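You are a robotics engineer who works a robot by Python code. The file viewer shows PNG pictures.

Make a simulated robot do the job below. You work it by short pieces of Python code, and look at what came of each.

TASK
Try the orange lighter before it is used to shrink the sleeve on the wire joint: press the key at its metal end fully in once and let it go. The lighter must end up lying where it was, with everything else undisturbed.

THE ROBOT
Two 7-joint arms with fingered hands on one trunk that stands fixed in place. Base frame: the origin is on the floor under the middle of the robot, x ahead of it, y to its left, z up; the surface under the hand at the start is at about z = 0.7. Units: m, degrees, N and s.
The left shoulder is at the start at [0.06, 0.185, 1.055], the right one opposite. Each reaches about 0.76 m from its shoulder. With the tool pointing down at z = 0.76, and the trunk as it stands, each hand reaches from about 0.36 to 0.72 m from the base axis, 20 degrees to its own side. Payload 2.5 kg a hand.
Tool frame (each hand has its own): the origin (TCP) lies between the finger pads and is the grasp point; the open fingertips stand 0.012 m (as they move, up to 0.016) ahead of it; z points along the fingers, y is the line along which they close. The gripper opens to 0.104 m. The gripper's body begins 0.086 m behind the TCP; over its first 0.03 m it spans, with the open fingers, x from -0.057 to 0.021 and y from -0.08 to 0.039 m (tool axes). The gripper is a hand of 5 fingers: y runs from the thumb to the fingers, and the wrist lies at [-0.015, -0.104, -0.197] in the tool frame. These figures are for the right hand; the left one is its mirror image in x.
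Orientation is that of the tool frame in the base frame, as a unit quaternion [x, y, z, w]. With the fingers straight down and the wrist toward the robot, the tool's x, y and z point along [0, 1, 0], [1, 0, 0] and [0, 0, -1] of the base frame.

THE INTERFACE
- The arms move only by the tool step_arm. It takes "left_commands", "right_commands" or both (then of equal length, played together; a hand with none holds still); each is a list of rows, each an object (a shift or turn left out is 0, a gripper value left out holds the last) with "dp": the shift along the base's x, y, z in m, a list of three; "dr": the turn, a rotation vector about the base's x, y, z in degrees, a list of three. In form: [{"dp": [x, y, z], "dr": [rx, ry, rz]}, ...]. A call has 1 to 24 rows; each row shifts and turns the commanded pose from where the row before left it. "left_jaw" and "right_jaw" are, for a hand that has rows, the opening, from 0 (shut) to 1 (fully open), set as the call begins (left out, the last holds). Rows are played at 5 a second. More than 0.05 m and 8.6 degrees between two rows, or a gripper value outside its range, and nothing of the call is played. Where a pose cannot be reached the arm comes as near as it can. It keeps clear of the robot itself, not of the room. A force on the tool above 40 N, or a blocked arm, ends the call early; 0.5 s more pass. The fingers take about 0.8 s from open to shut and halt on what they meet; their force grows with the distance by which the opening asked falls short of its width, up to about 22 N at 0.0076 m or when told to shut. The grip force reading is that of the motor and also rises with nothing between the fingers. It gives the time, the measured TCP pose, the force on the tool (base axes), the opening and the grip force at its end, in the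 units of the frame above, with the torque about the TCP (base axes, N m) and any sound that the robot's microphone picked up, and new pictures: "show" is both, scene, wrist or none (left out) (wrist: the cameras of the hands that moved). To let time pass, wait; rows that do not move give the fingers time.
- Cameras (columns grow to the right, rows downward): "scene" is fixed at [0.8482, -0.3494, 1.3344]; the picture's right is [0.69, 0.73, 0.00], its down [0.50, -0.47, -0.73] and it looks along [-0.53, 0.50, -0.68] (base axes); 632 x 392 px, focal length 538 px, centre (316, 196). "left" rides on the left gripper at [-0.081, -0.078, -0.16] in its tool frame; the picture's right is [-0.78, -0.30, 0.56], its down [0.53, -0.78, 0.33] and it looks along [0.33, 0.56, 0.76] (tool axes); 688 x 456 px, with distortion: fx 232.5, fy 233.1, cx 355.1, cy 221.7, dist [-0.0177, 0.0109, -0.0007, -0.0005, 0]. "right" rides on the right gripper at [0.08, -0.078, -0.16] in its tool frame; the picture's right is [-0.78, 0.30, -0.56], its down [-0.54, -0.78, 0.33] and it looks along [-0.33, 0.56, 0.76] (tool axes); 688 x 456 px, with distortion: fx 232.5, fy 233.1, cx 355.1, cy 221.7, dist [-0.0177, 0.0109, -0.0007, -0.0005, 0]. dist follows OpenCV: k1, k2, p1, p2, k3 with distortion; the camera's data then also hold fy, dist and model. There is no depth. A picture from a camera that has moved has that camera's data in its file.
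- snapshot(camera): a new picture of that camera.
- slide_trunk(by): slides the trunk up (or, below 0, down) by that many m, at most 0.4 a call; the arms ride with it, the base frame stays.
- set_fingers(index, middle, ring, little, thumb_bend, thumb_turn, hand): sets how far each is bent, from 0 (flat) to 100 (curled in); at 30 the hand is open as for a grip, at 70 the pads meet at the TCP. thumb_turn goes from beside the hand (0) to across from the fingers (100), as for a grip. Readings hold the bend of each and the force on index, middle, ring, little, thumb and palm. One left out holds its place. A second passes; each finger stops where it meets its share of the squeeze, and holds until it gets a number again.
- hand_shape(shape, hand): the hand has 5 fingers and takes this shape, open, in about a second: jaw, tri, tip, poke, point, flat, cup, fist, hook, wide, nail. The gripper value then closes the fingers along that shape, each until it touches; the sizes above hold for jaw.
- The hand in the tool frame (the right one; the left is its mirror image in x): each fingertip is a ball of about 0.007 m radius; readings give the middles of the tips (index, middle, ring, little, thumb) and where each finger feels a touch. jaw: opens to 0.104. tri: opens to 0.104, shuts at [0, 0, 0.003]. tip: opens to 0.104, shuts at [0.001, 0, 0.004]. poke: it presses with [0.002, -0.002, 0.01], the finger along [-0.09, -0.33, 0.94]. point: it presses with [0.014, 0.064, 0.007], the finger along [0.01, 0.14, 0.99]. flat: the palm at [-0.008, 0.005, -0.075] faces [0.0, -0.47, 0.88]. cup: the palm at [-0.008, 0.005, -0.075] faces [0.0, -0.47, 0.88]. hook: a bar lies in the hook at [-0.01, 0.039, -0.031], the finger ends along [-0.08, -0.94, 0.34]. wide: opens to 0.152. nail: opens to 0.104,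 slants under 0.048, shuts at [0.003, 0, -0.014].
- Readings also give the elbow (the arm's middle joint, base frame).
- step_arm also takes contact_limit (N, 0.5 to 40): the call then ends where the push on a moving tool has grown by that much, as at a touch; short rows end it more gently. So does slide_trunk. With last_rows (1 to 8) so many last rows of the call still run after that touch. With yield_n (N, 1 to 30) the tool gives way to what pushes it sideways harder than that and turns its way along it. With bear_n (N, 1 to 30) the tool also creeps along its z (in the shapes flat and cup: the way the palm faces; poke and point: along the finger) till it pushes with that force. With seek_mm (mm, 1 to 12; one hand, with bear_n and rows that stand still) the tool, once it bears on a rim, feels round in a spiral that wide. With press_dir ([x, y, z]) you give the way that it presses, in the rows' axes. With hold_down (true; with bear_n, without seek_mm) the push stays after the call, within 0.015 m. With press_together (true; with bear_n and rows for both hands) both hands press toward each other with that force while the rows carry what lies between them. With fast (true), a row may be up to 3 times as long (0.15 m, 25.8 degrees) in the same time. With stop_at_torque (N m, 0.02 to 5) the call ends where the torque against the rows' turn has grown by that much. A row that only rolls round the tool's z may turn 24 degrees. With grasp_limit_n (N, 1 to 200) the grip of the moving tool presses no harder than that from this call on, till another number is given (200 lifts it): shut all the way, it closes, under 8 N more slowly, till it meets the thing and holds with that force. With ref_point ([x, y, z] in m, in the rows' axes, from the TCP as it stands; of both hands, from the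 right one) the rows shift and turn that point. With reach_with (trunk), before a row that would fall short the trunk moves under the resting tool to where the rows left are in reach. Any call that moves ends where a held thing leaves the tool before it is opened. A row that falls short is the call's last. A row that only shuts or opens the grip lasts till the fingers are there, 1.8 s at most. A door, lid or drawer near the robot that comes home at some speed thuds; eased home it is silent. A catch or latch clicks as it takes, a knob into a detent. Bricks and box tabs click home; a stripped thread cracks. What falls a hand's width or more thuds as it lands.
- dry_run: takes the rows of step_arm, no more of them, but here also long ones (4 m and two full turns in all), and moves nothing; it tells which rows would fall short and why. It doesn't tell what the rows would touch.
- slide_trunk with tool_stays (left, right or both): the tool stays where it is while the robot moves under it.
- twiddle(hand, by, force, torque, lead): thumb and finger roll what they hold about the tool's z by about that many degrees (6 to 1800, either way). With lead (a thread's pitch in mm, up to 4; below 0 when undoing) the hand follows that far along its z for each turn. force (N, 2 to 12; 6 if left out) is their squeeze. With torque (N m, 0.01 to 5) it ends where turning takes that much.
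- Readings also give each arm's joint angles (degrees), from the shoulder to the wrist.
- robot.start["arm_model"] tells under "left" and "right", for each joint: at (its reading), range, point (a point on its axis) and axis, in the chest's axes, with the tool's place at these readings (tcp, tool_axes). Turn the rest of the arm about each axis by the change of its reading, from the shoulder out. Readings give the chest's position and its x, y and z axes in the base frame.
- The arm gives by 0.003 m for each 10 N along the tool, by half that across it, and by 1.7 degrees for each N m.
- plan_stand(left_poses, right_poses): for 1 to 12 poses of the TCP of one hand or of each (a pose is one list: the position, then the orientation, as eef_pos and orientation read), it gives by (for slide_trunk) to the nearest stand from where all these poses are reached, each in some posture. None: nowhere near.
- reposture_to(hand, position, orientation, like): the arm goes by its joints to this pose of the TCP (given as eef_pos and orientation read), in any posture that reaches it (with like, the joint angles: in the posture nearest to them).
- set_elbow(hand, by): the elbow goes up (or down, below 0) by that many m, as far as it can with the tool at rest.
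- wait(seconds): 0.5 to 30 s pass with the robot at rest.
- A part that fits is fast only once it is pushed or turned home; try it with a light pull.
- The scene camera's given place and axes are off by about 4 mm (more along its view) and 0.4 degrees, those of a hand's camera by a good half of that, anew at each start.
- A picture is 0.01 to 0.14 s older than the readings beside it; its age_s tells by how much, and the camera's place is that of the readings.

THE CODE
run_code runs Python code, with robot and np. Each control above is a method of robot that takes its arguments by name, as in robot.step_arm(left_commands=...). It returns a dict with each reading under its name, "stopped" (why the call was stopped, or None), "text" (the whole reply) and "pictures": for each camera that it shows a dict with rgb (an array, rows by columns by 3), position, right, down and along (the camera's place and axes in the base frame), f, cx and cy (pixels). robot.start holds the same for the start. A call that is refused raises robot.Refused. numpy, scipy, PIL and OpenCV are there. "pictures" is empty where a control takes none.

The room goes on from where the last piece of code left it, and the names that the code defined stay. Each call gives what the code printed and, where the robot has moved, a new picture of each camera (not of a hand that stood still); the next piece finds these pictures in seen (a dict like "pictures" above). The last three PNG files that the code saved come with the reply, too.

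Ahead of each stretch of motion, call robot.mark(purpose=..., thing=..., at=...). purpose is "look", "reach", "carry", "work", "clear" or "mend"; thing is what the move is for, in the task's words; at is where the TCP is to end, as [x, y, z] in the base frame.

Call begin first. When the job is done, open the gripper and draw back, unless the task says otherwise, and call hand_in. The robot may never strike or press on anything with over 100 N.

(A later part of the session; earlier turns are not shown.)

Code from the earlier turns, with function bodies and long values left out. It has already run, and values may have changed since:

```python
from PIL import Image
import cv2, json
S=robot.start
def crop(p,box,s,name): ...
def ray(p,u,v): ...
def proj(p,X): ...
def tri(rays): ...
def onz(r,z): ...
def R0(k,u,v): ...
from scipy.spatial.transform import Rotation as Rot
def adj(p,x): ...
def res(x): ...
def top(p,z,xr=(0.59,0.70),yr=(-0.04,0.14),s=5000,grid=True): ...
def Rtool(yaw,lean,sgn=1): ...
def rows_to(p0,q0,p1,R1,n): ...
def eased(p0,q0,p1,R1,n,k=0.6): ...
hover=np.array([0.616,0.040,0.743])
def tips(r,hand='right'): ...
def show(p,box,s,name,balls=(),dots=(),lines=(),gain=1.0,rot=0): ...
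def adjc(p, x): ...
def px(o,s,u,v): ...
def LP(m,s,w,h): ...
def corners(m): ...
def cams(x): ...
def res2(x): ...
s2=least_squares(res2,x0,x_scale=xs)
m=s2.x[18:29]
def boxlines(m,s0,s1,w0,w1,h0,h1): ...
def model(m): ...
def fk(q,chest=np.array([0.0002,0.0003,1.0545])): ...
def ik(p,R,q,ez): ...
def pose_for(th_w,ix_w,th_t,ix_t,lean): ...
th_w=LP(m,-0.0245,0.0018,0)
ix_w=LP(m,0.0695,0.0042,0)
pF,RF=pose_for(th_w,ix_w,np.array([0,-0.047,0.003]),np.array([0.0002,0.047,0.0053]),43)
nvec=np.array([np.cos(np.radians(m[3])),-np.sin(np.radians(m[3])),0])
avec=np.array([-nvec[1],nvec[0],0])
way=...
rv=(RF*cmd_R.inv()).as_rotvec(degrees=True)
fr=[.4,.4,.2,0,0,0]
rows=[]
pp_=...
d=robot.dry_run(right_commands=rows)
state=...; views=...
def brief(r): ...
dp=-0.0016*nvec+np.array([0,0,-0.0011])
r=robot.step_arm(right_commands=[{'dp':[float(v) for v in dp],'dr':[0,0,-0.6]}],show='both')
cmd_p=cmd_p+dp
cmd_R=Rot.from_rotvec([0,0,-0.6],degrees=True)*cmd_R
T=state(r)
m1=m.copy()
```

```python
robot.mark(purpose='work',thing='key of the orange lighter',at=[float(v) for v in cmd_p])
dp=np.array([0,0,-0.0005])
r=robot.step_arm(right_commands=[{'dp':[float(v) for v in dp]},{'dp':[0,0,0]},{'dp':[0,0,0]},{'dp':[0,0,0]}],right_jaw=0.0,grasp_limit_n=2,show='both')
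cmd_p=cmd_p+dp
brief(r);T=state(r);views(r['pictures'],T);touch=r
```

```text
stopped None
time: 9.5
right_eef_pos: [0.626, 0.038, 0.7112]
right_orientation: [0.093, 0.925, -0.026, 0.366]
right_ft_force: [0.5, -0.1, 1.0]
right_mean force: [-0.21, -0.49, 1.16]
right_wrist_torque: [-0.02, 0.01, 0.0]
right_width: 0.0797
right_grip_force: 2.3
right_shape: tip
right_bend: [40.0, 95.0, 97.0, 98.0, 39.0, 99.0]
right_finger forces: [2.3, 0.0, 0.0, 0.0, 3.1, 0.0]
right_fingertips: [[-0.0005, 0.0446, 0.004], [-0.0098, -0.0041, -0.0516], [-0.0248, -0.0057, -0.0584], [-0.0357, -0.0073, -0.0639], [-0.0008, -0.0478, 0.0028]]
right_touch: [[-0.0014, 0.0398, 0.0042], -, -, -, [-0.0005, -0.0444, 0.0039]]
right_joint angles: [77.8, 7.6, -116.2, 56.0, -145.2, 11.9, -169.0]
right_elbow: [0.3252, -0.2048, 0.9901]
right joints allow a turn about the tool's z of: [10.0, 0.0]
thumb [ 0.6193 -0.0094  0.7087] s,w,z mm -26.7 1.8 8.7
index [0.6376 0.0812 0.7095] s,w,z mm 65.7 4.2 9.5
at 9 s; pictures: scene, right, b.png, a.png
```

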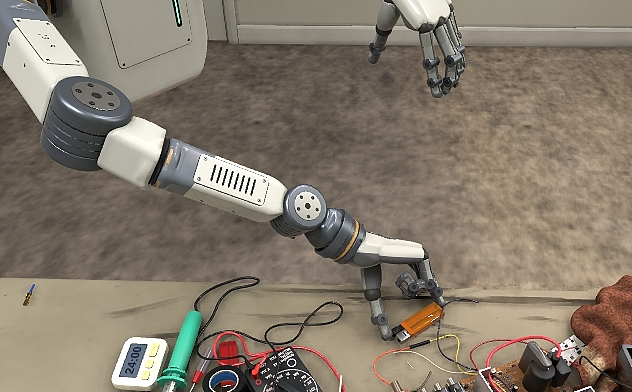

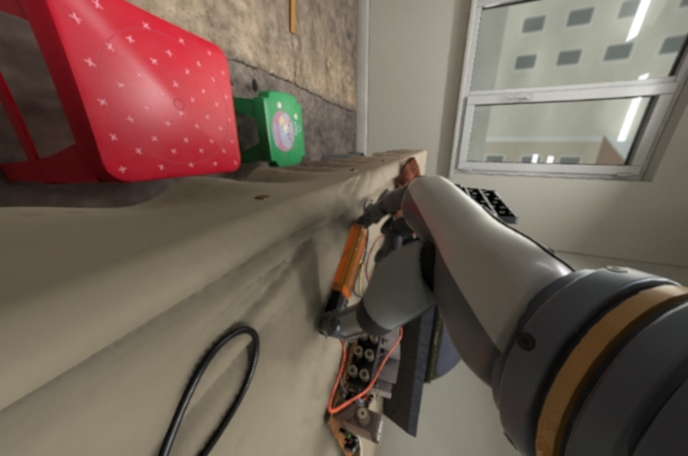

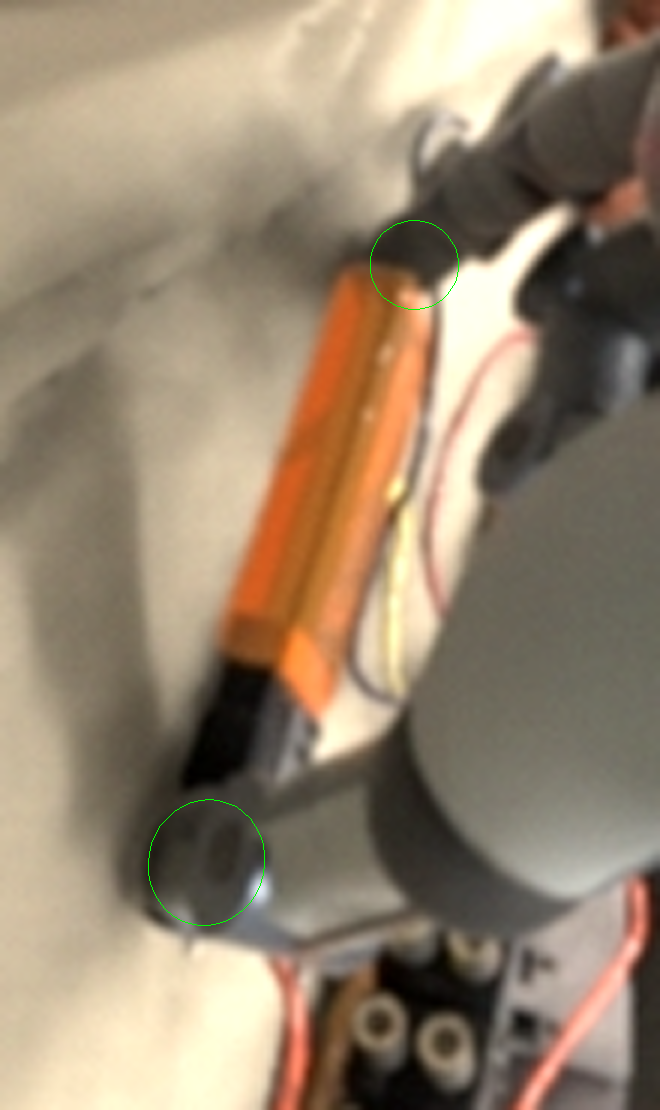

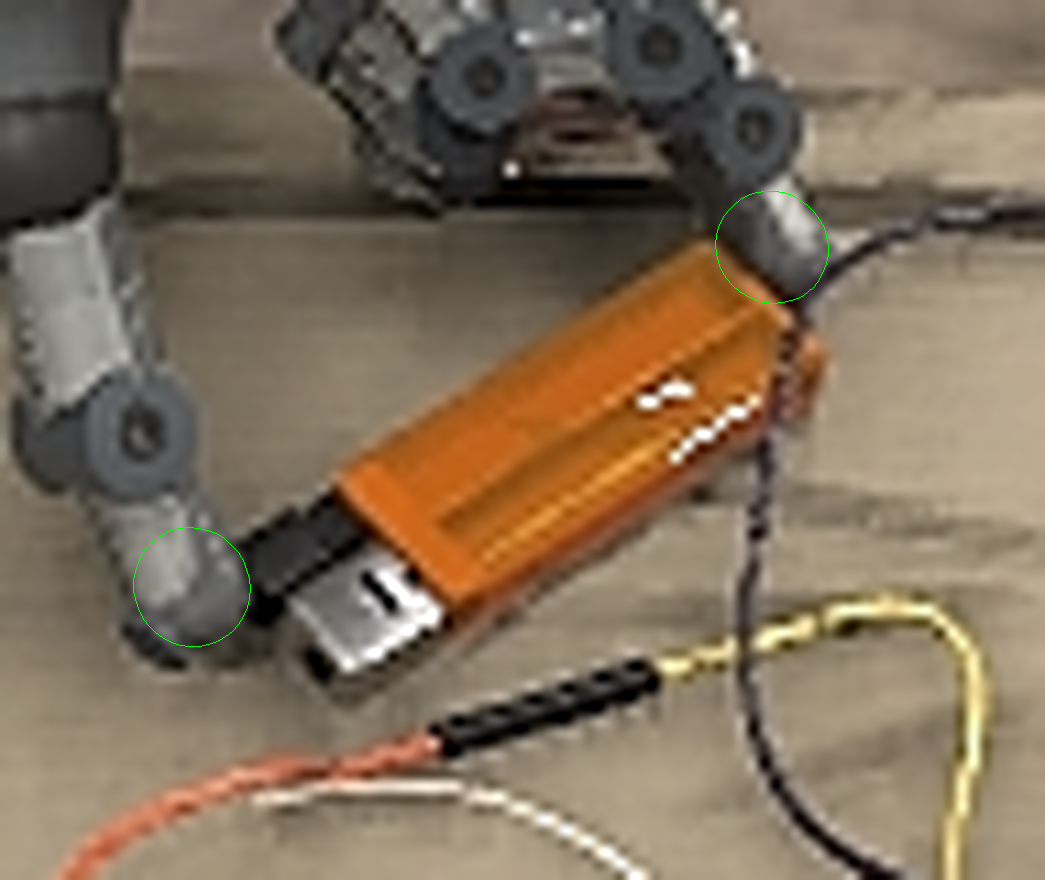

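```python
r=robot.step_arm(right_commands=[{'dp':[0,0,0]}]*2,right_jaw=0.0,grasp_limit_n=10,show='both')
brief(r);T=state(r);views(r['pictures'],T);p10=r
```

```text
stopped None
time: 10.3
right_eef_pos: [0.6261, 0.0379, 0.711]
right_orientation: [0.093, 0.925, -0.026, 0.366]
right_ft_force: [0.2, -0.8, 0.9]
right_mean force: [-0.11, -0.38, 0.98]
right_wrist_torque: [-0.05, -0.01, -0.02]
right_width: 0.0721
right_grip_force: 10.9
right_shape: tip
right_bend: [42.0, 98.0, 100.0, 100.0, 43.0, 100.0]
right_finger forces: [9.4, 0.0, 0.1, 0.1, 10.1, 0.0]
right_fingertips: [[-0.0002, 0.0428, 0.0046], [-0.0091, -0.0031, -0.0548], [-0.0249, -0.006, -0.0633], [-0.0359, -0.0062, -0.0684], [-0.0008, -0.0466, 0.0024]]
right_touch: [[0.0, 0.0397, 0.0033], -, -, -, [-0.0009, -0.041, 0.0036]]
right_joint angles: [77.8, 7.6, -116.2, 55.9, -145.2, 11.8, -169.0]
right_elbow: [0.3252, -0.2048, 0.9901]
right joints allow a turn about the tool's z of: [10.0, 0.0]
thumb [ 0.6194 -0.0082  0.7089] s,w,z mm -25.5 1.7 8.9
index [0.6375 0.0793 0.7086] s,w,z mm 63.8 4.4 8.6
at 10 s; pictures: scene, right, b.png, a.png
```

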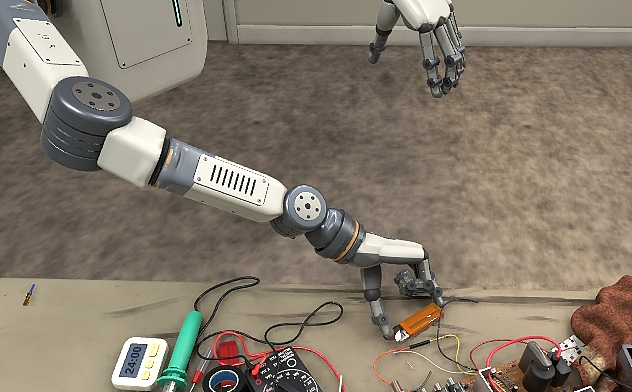

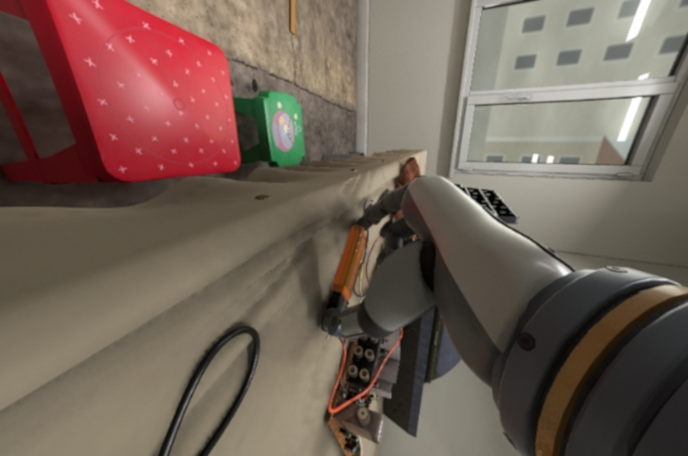

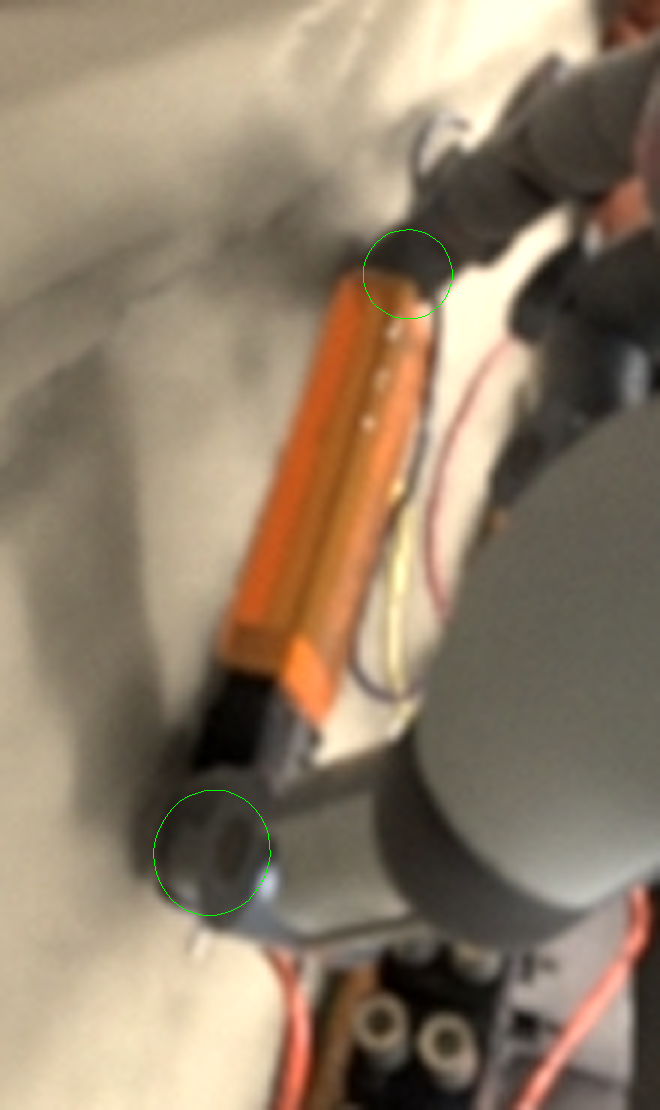

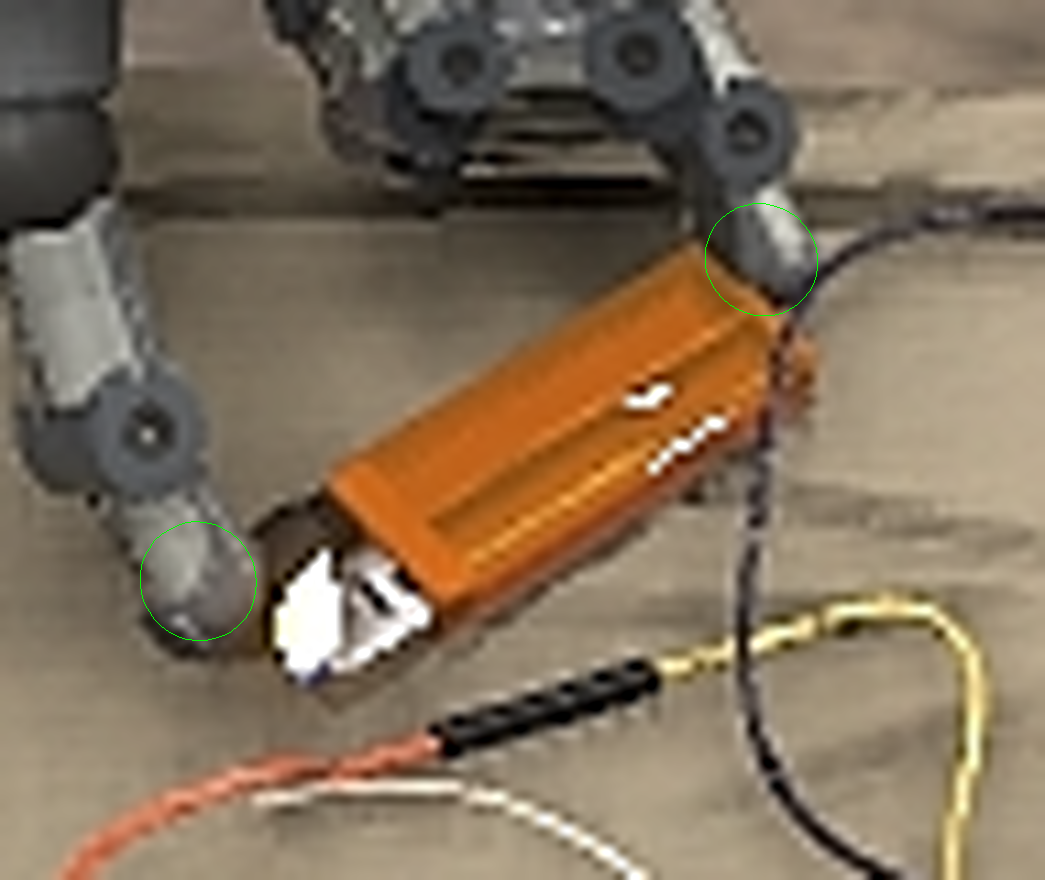

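```python
r=robot.step_arm(right_commands=[{'dp':[0,0,0]}],right_jaw=0.0,grasp_limit_n=16,show='both')
brief(r);T=state(r);p16=r
def strip(rs,cam,box,s,name,gain=1.0):
    ims=[cv2.resize(np.clip(x['pictures'][cam]['rgb'][box[1]:box[3],box[0]:box[2]]*gain,0,255).astype(np.uint8),None,fx=s,fy=s,interpolation=cv2.INTER_CUBIC) for x in rs]
    Image.fromarray(np.hstack(ims)).save(name)
strip([touch,p10,p16],'right',(315,275,357,342),11,'b.png',3.0)
strip([touch,p10,p16],'scene',(378,312,418,348),12,'a.png',1.5)
views_=show(r['pictures']['scene'],(370,280,465,360),11,'c.png')
```

```text
stopped None
time: 10.8
right_eef_pos: [0.6261, 0.0379, 0.7111]
right_orientation: [0.093, 0.925, -0.026, 0.366]
right_ft_force: [0.3, -0.4, 1.0]
right_mean force: [0.27, 0.11, 1.08]
right_wrist_torque: [-0.07, -0.01, 0.0]
right_width: 0.0722
right_grip_force: 16.1
right_shape: tip
right_bend: [43.0, 100.0, 100.0, 100.0, 42.0, 100.0]
right_finger forces: [13.9, 0.0, 0.1, 0.1, 15.3, 0.0]
right_fingertips: [[-0.0002, 0.042, 0.0027], [-0.0084, -0.0024, -0.0587], [-0.0248, -0.0049, -0.065], [-0.0373, -0.005, -0.0698], [-0.0008, -0.0445, 0.0029]]
right_touch: [[-0.0004, 0.0384, 0.0041], -, -, -, [-0.0002, -0.0401, 0.0029]]
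right_joint angles: [77.8, 7.6, -116.2, 56.0, -145.3, 11.8, -169.0]
right_elbow: [0.3252, -0.2048, 0.9901]
right joints allow a turn about the tool's z of: [10.0, 0.0]
heard: click
thumb [ 0.6201 -0.0062  0.7086] s,w,z mm -23.4 2.1 8.6
index [0.6361 0.0788 0.7101] s,w,z mm 63.0 3.1 10.1
at 11 s; pictures: scene, b.png, a.png, c.png
```

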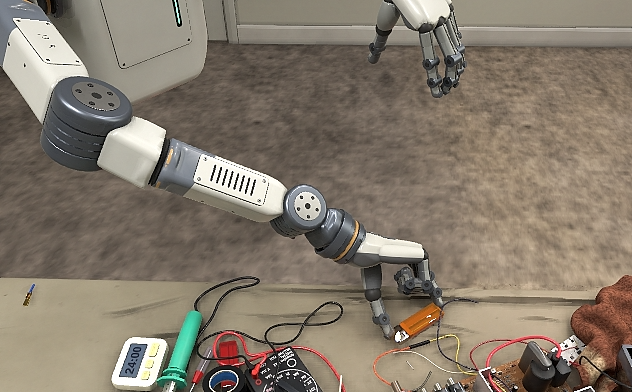

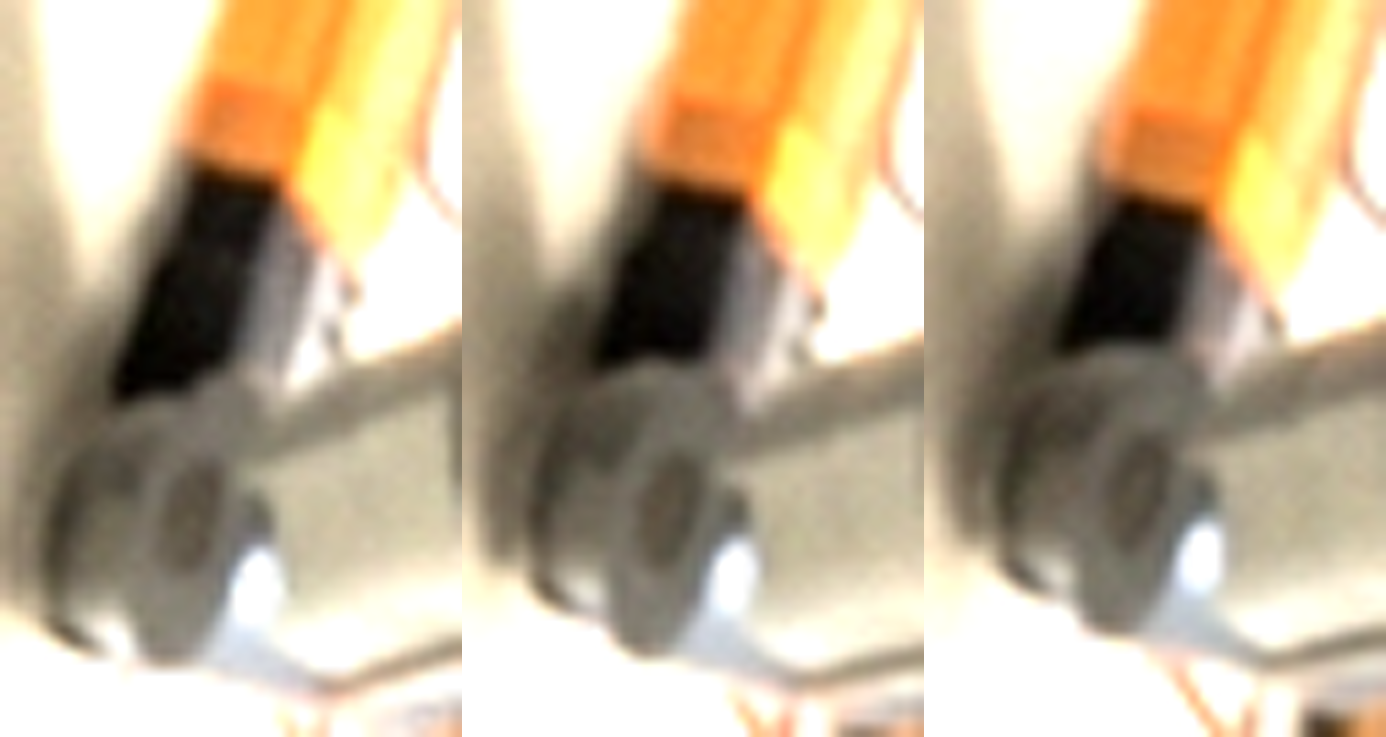

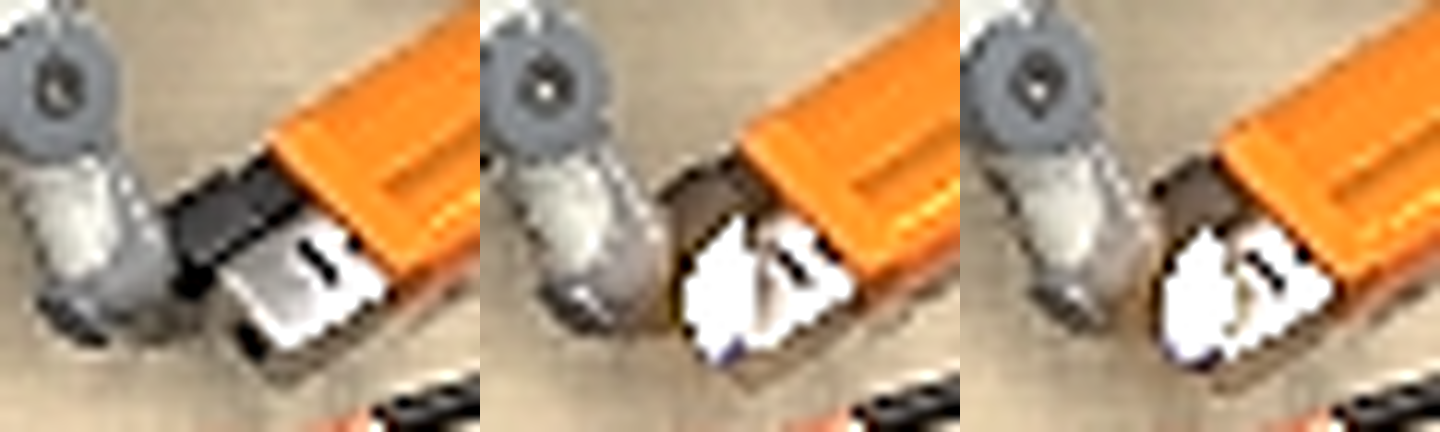

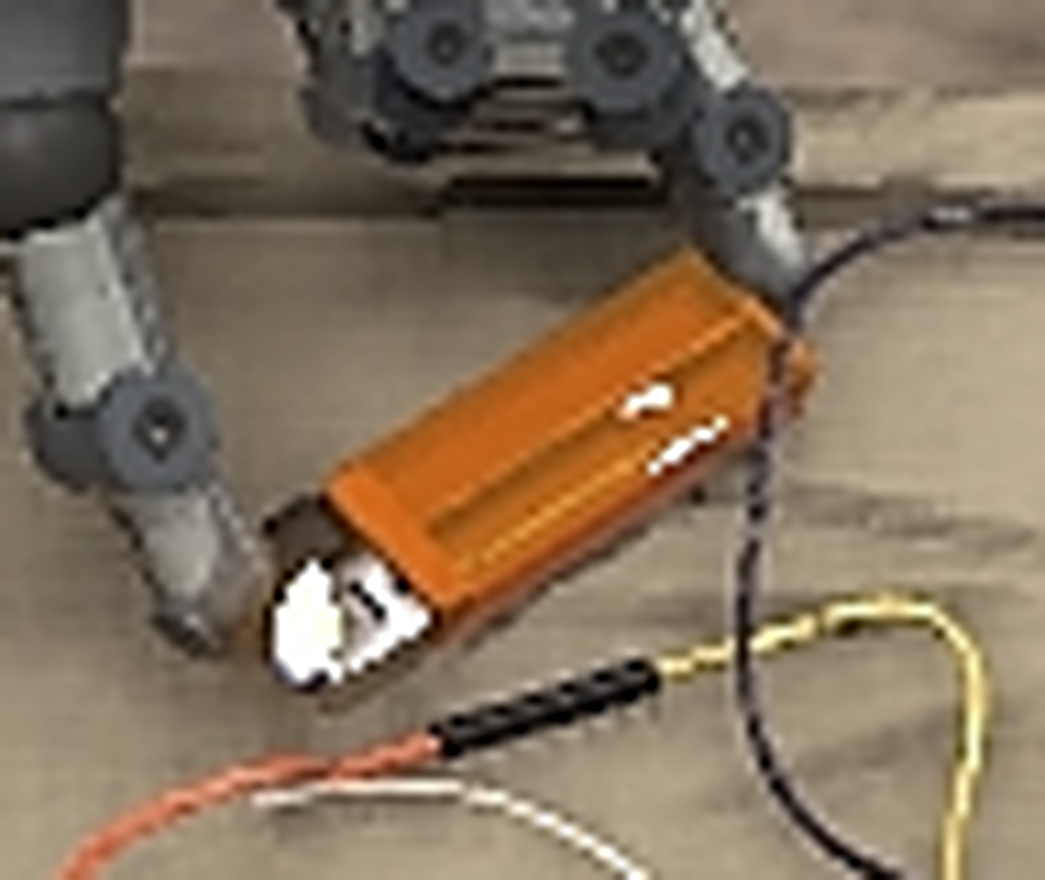

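```python
r=robot.step_arm(right_commands=[{'dp':[0,0,0]}],right_jaw=0.0,grasp_limit_n=20,show='both')
brief(r);T=state(r);p20=r
robot.mark(purpose='clear',thing='orange lighter',at=[float(v) for v in cmd_p])
r=robot.step_arm(right_commands=[{'dp':[0,0,0]}]*2,right_jaw=0.88,show='both')
brief(r);T=state(r);rel=r
strip([p10,p16,p20,rel],'right',(315,275,357,342),9,'b.png',3.0)
strip([p10,p16,p20,rel],'scene',(378,312,418,348),10,'a.png',1.5)
show(adjc(r['pictures']['scene'],s2.x[:6]),(370,280,465,360),11,'c.png',lines=model(m))
```

```text
stopped None
time: 11.3
right_eef_pos: [0.6262, 0.0379, 0.7113]
right_orientation: [0.093, 0.925, -0.026, 0.366]
right_ft_force: [0.1, 0.3, 0.6]
right_mean force: [0.32, -0.04, 1.19]
right_wrist_torque: [-0.08, -0.01, 0.03]
right_width: 0.0705
right_grip_force: 20.3
right_shape: tip
right_bend: [43.0, 100.0, 100.0, 100.0, 43.0, 100.0]
right_finger forces: [18.2, 0.0, 0.0, 0.1, 19.5, 0.0]
right_fingertips: [[-0.0002, 0.0406, 0.0039], [-0.0084, -0.0024, -0.0587], [-0.0251, -0.0036, -0.0647], [-0.0373, -0.005, -0.0698], [-0.0008, -0.0445, 0.0029]]
right_touch: [[-0.0001, 0.0368, 0.0043], -, -, -, [-0.0004, -0.0397, 0.0031]]
right_joint angles: [77.8, 7.6, -116.2, 56.0, -145.2, 11.8, -169.0]
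right_elbow: [0.3252, -0.2048, 0.9901]
right joints allow a turn about the tool's z of: [10.0, 0.0]
thumb [ 0.6202 -0.0062  0.7088] s,w,z mm -23.4 2.2 8.8
index [0.6367 0.0773 0.7094] s,w,z mm 61.7 4.0 9.4
stopped None
time: 12.8
right_eef_pos: [0.626, 0.038, 0.711]
right_orientation: [0.093, 0.926, -0.027, 0.366]
right_ft_force: [-0.2, -1.1, 0.3]
right_mean force: [-0.08, -0.24, 0.39]
right_wrist_torque: [-0.05, -0.01, 0.02]
right_width: 0.0901
right_grip_force: 0.1
right_shape: tip
right_bend: [34.0, 93.0, 95.0, 97.0, 36.0, 98.0]
right_finger forces: [0.0, 0.0, 0.0, 0.0, 0.2, 0.0]
right_fingertips: [[0.0003, 0.0538, 0.0038], [-0.0088, -0.0033, -0.0474], [-0.0256, -0.0069, -0.0563], [-0.0358, -0.008, -0.0615], [-0.0006, -0.0533, 0.0028]]
right_joint angles: [77.7, 7.7, -116.0, 56.0, -145.4, 11.8, -169.0]
right_elbow: [0.3252, -0.2048, 0.9901]
right joints allow a turn about the tool's z of: [10.0, 0.0]
thumb [ 0.6181 -0.0147  0.7084] s,w,z mm -32.2 1.5 8.4
index [0.6387 0.0904 0.709 ] s,w,z mm 74.9 3.6 9.0
at 13 s; pictures: scene, right, b.png, a.png, c.png
```

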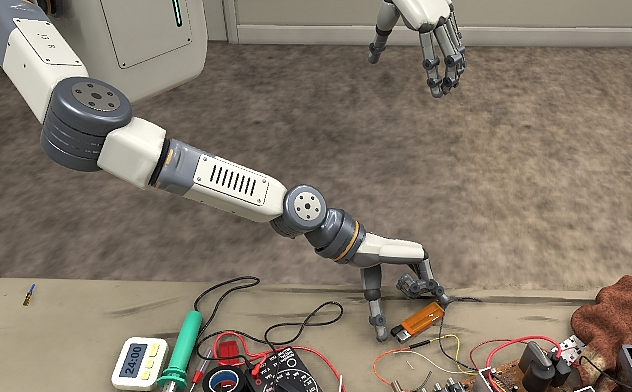

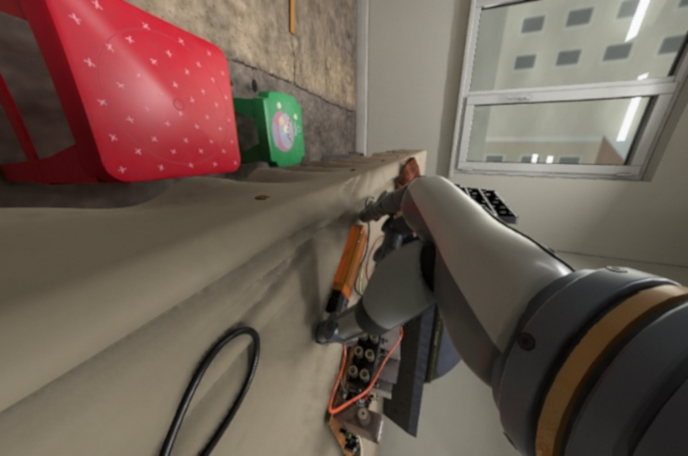

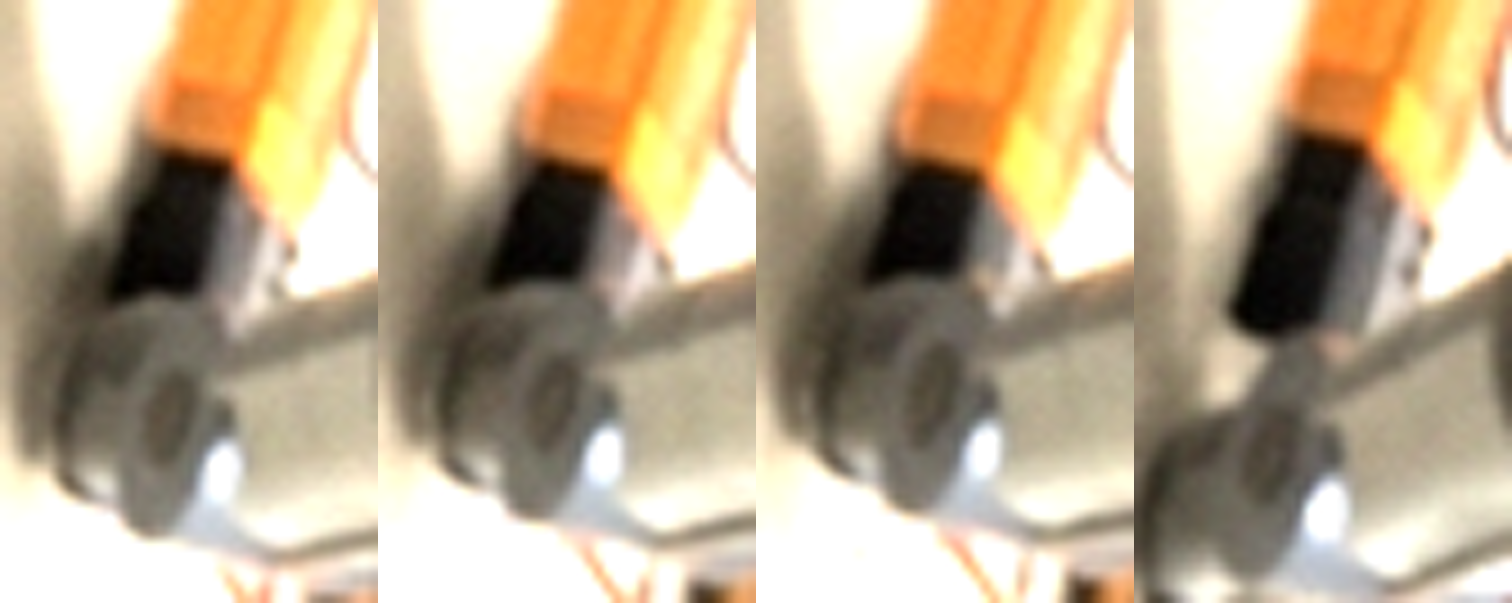

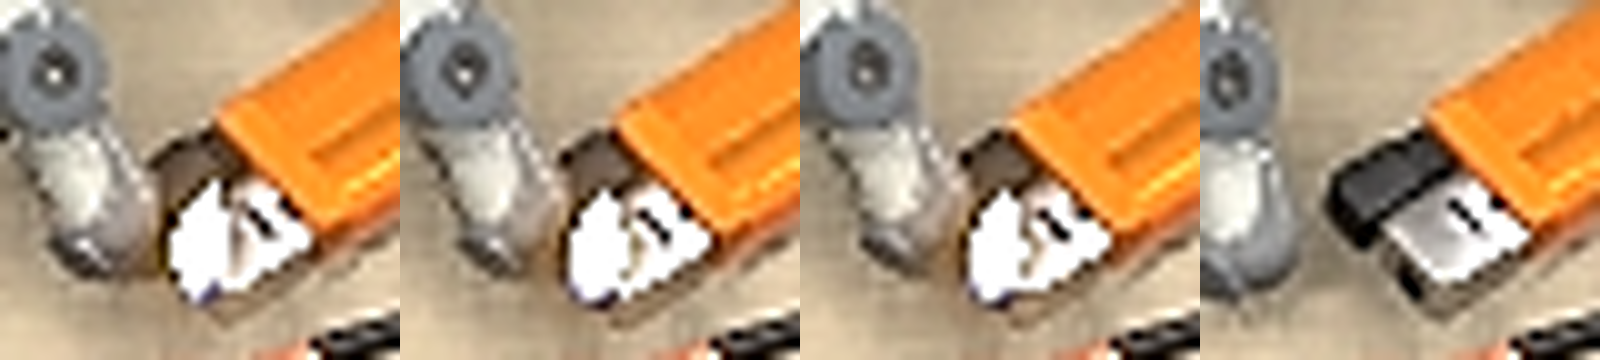

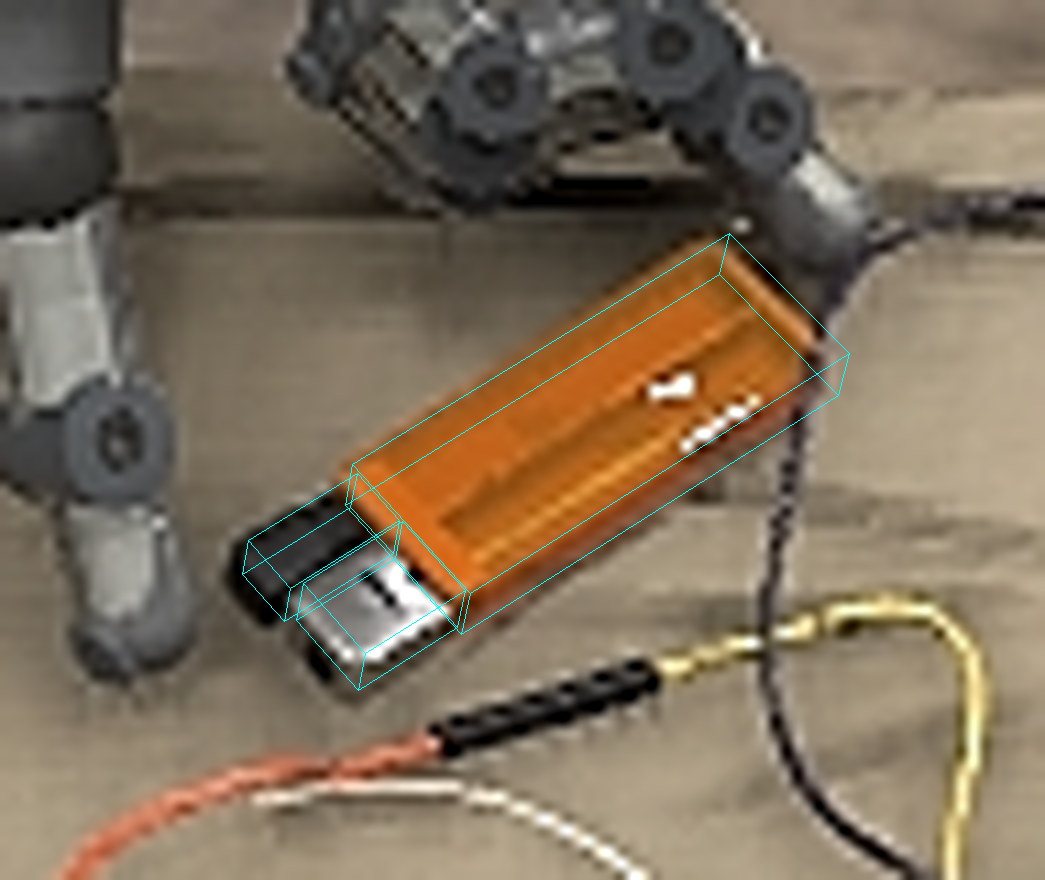

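```python
up=np.array([0,0,1.])
steps=[-0.005*nvec+0.003*up,-0.008*nvec+0.009*up,-0.010*nvec+0.018*up]
rows=[{'dp':[float(v) for v in s],'dr':[0,0,0]} for s in steps]
p_mid=cmd_p+sum(steps);p_end=np.array([0.535,-0.05,0.87])
rv=(Rtool(35,25)*cmd_R.inv()).as_rotvec(degrees=True)
for f in(.14,.19,.21,.20,.16,.10):rows.append({'dp':[float(v) for v in (p_end-p_mid)*f],'dr':[float(v) for v in rv*f]})
d=robot.dry_run(right_commands=rows);print(d['text'])
if 'every row' in d['text']:
    robot.mark(purpose='clear',thing='orange lighter',at=[float(v) for v in p_end])
    r=robot.step_arm(right_commands=rows,show='both');brief(r)
    strip([S,r],'scene',(370,280,490,385),6,'a.png')
    dimg=np.abs(cv2.GaussianBlur(S['pictures']['scene']['rgb'].astype(np.float32),(3,3),0)-cv2.GaussianBlur(r['pictures']['scene']['rgb'].astype(np.float32),(3,3),0))
    Image.fromarray(np.clip(dimg*3,0,255).astype(np.uint8)).resize((1264,784)).save('b.png')
    lf=robot.snapshot(camera='left')
    strip([S,lf],'left',(380,0,688,240),2,'c.png',1.5)
```

```text
every row is in reach
right fingertips at the last pose, as now bent (base frame): [[0.567, -0.008, 0.866], [0.523, -0.047, 0.916], [0.53, -0.056, 0.931], [0.536, -0.061, 0.941], [0.505, -0.096, 0.867]]
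stopped None
time: 15.0
right_eef_pos: [0.5337, -0.05, 0.8693]
right_orientation: [0.294, 0.931, -0.063, 0.207]
right_ft_force: [-1.0, 0.4, 0.2]
right_wrist_torque: [0.0, -0.01, 0.0]
right_width: 0.09
right_grip_force: 0.1
right_shape: tip
right_bend: [34.0, 93.0, 95.0, 96.0, 36.0, 98.0]
right_finger forces: [0.1, 0.1, 0.0, 0.0, 0.0, 0.0]
right_fingertips: [[0.0003, 0.0538, 0.0038], [-0.0088, -0.0033, -0.0474], [-0.0256, -0.0069, -0.0563], [-0.0358, -0.008, -0.0615], [-0.0006, -0.0533, 0.0028]]
right_joint angles: [109.7, 31.7, -115.4, 101.0, -114.2, 42.4, -158.2]
right_elbow: [0.2898, -0.3118, 1.1255]
right joints allow a turn about the tool's z of: [170.0, 0.0]
at 15 s; pictures: scene, right, a.png, b.png, c.png
```

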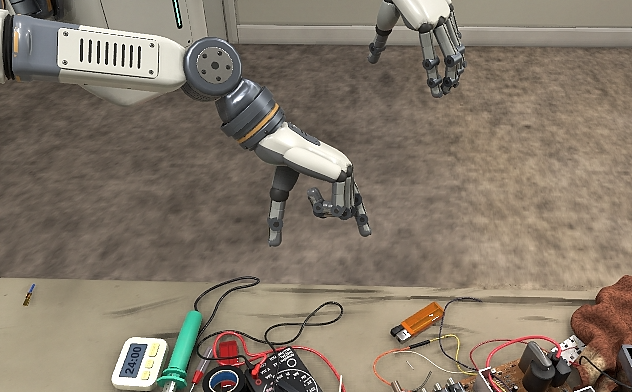

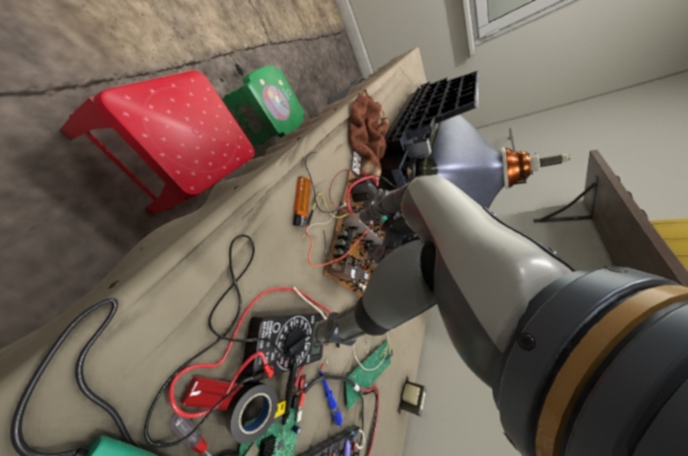

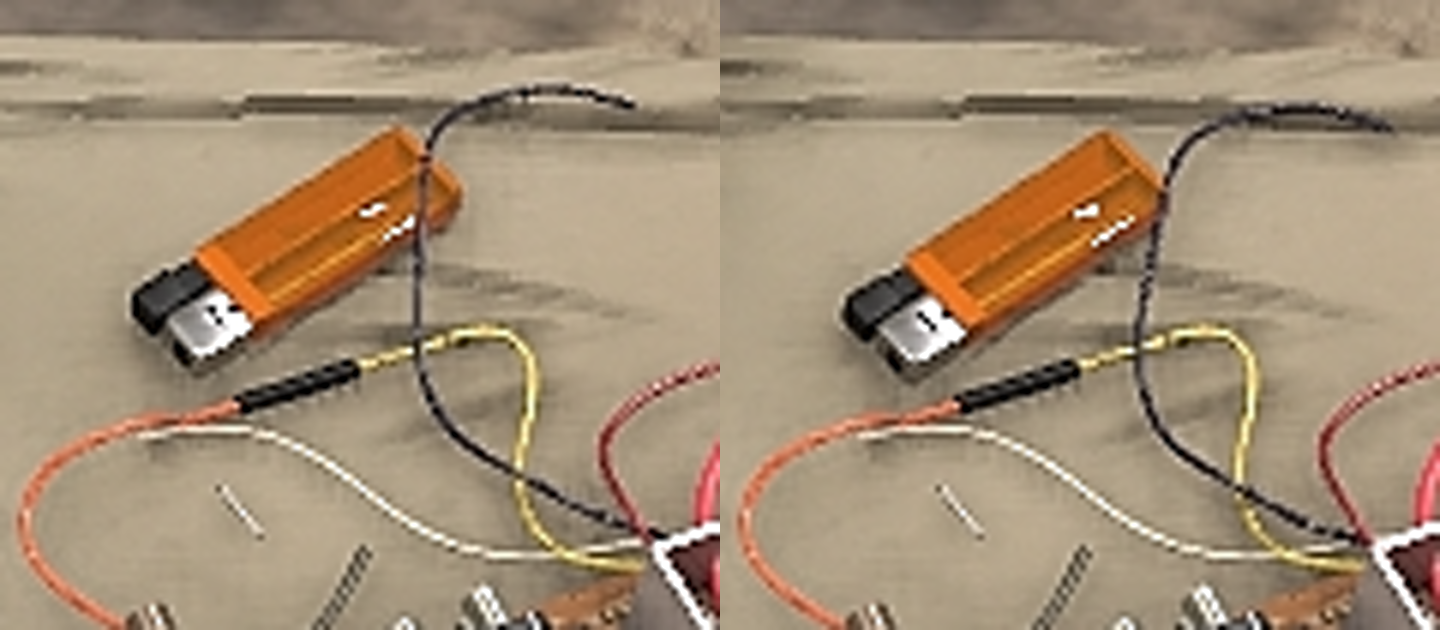

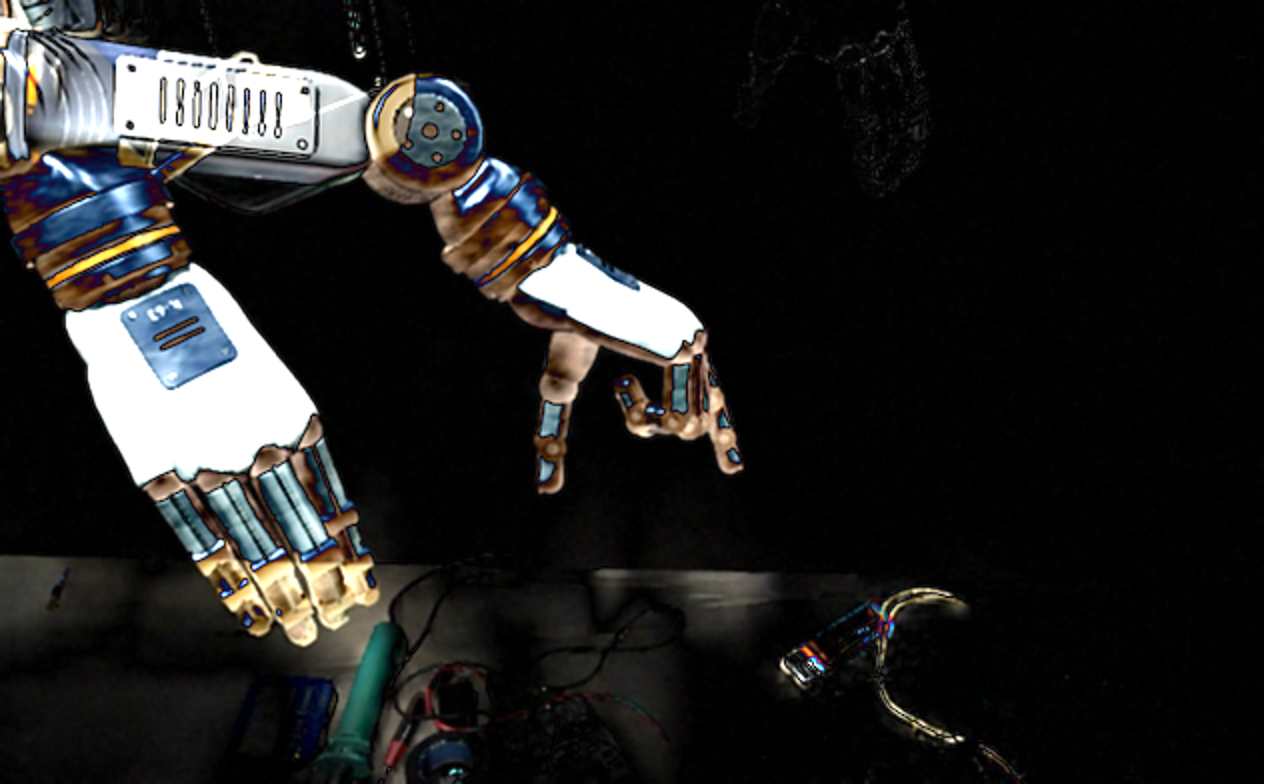

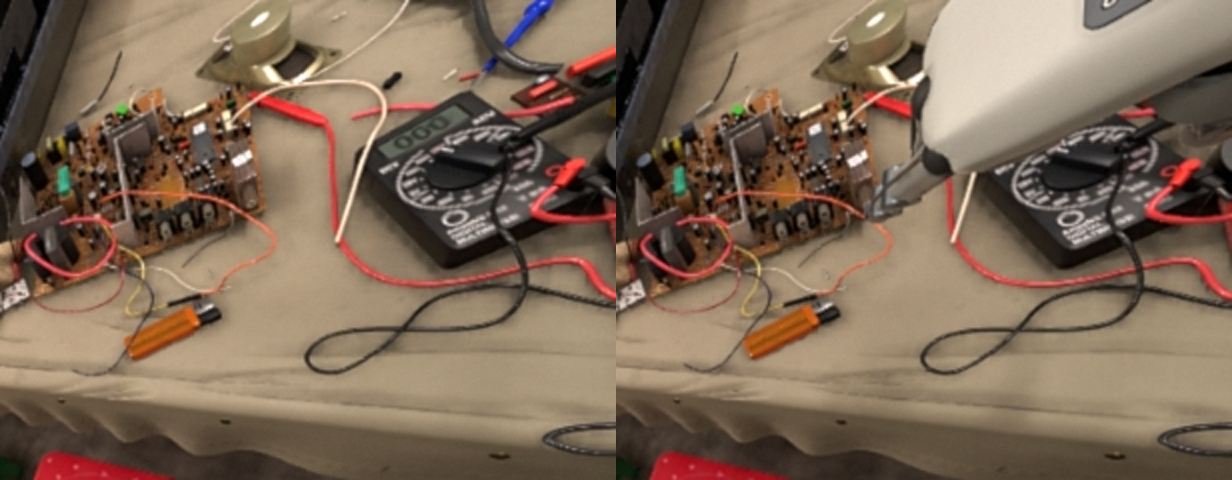

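Request:
hand_in()

```text
Handed in.
```

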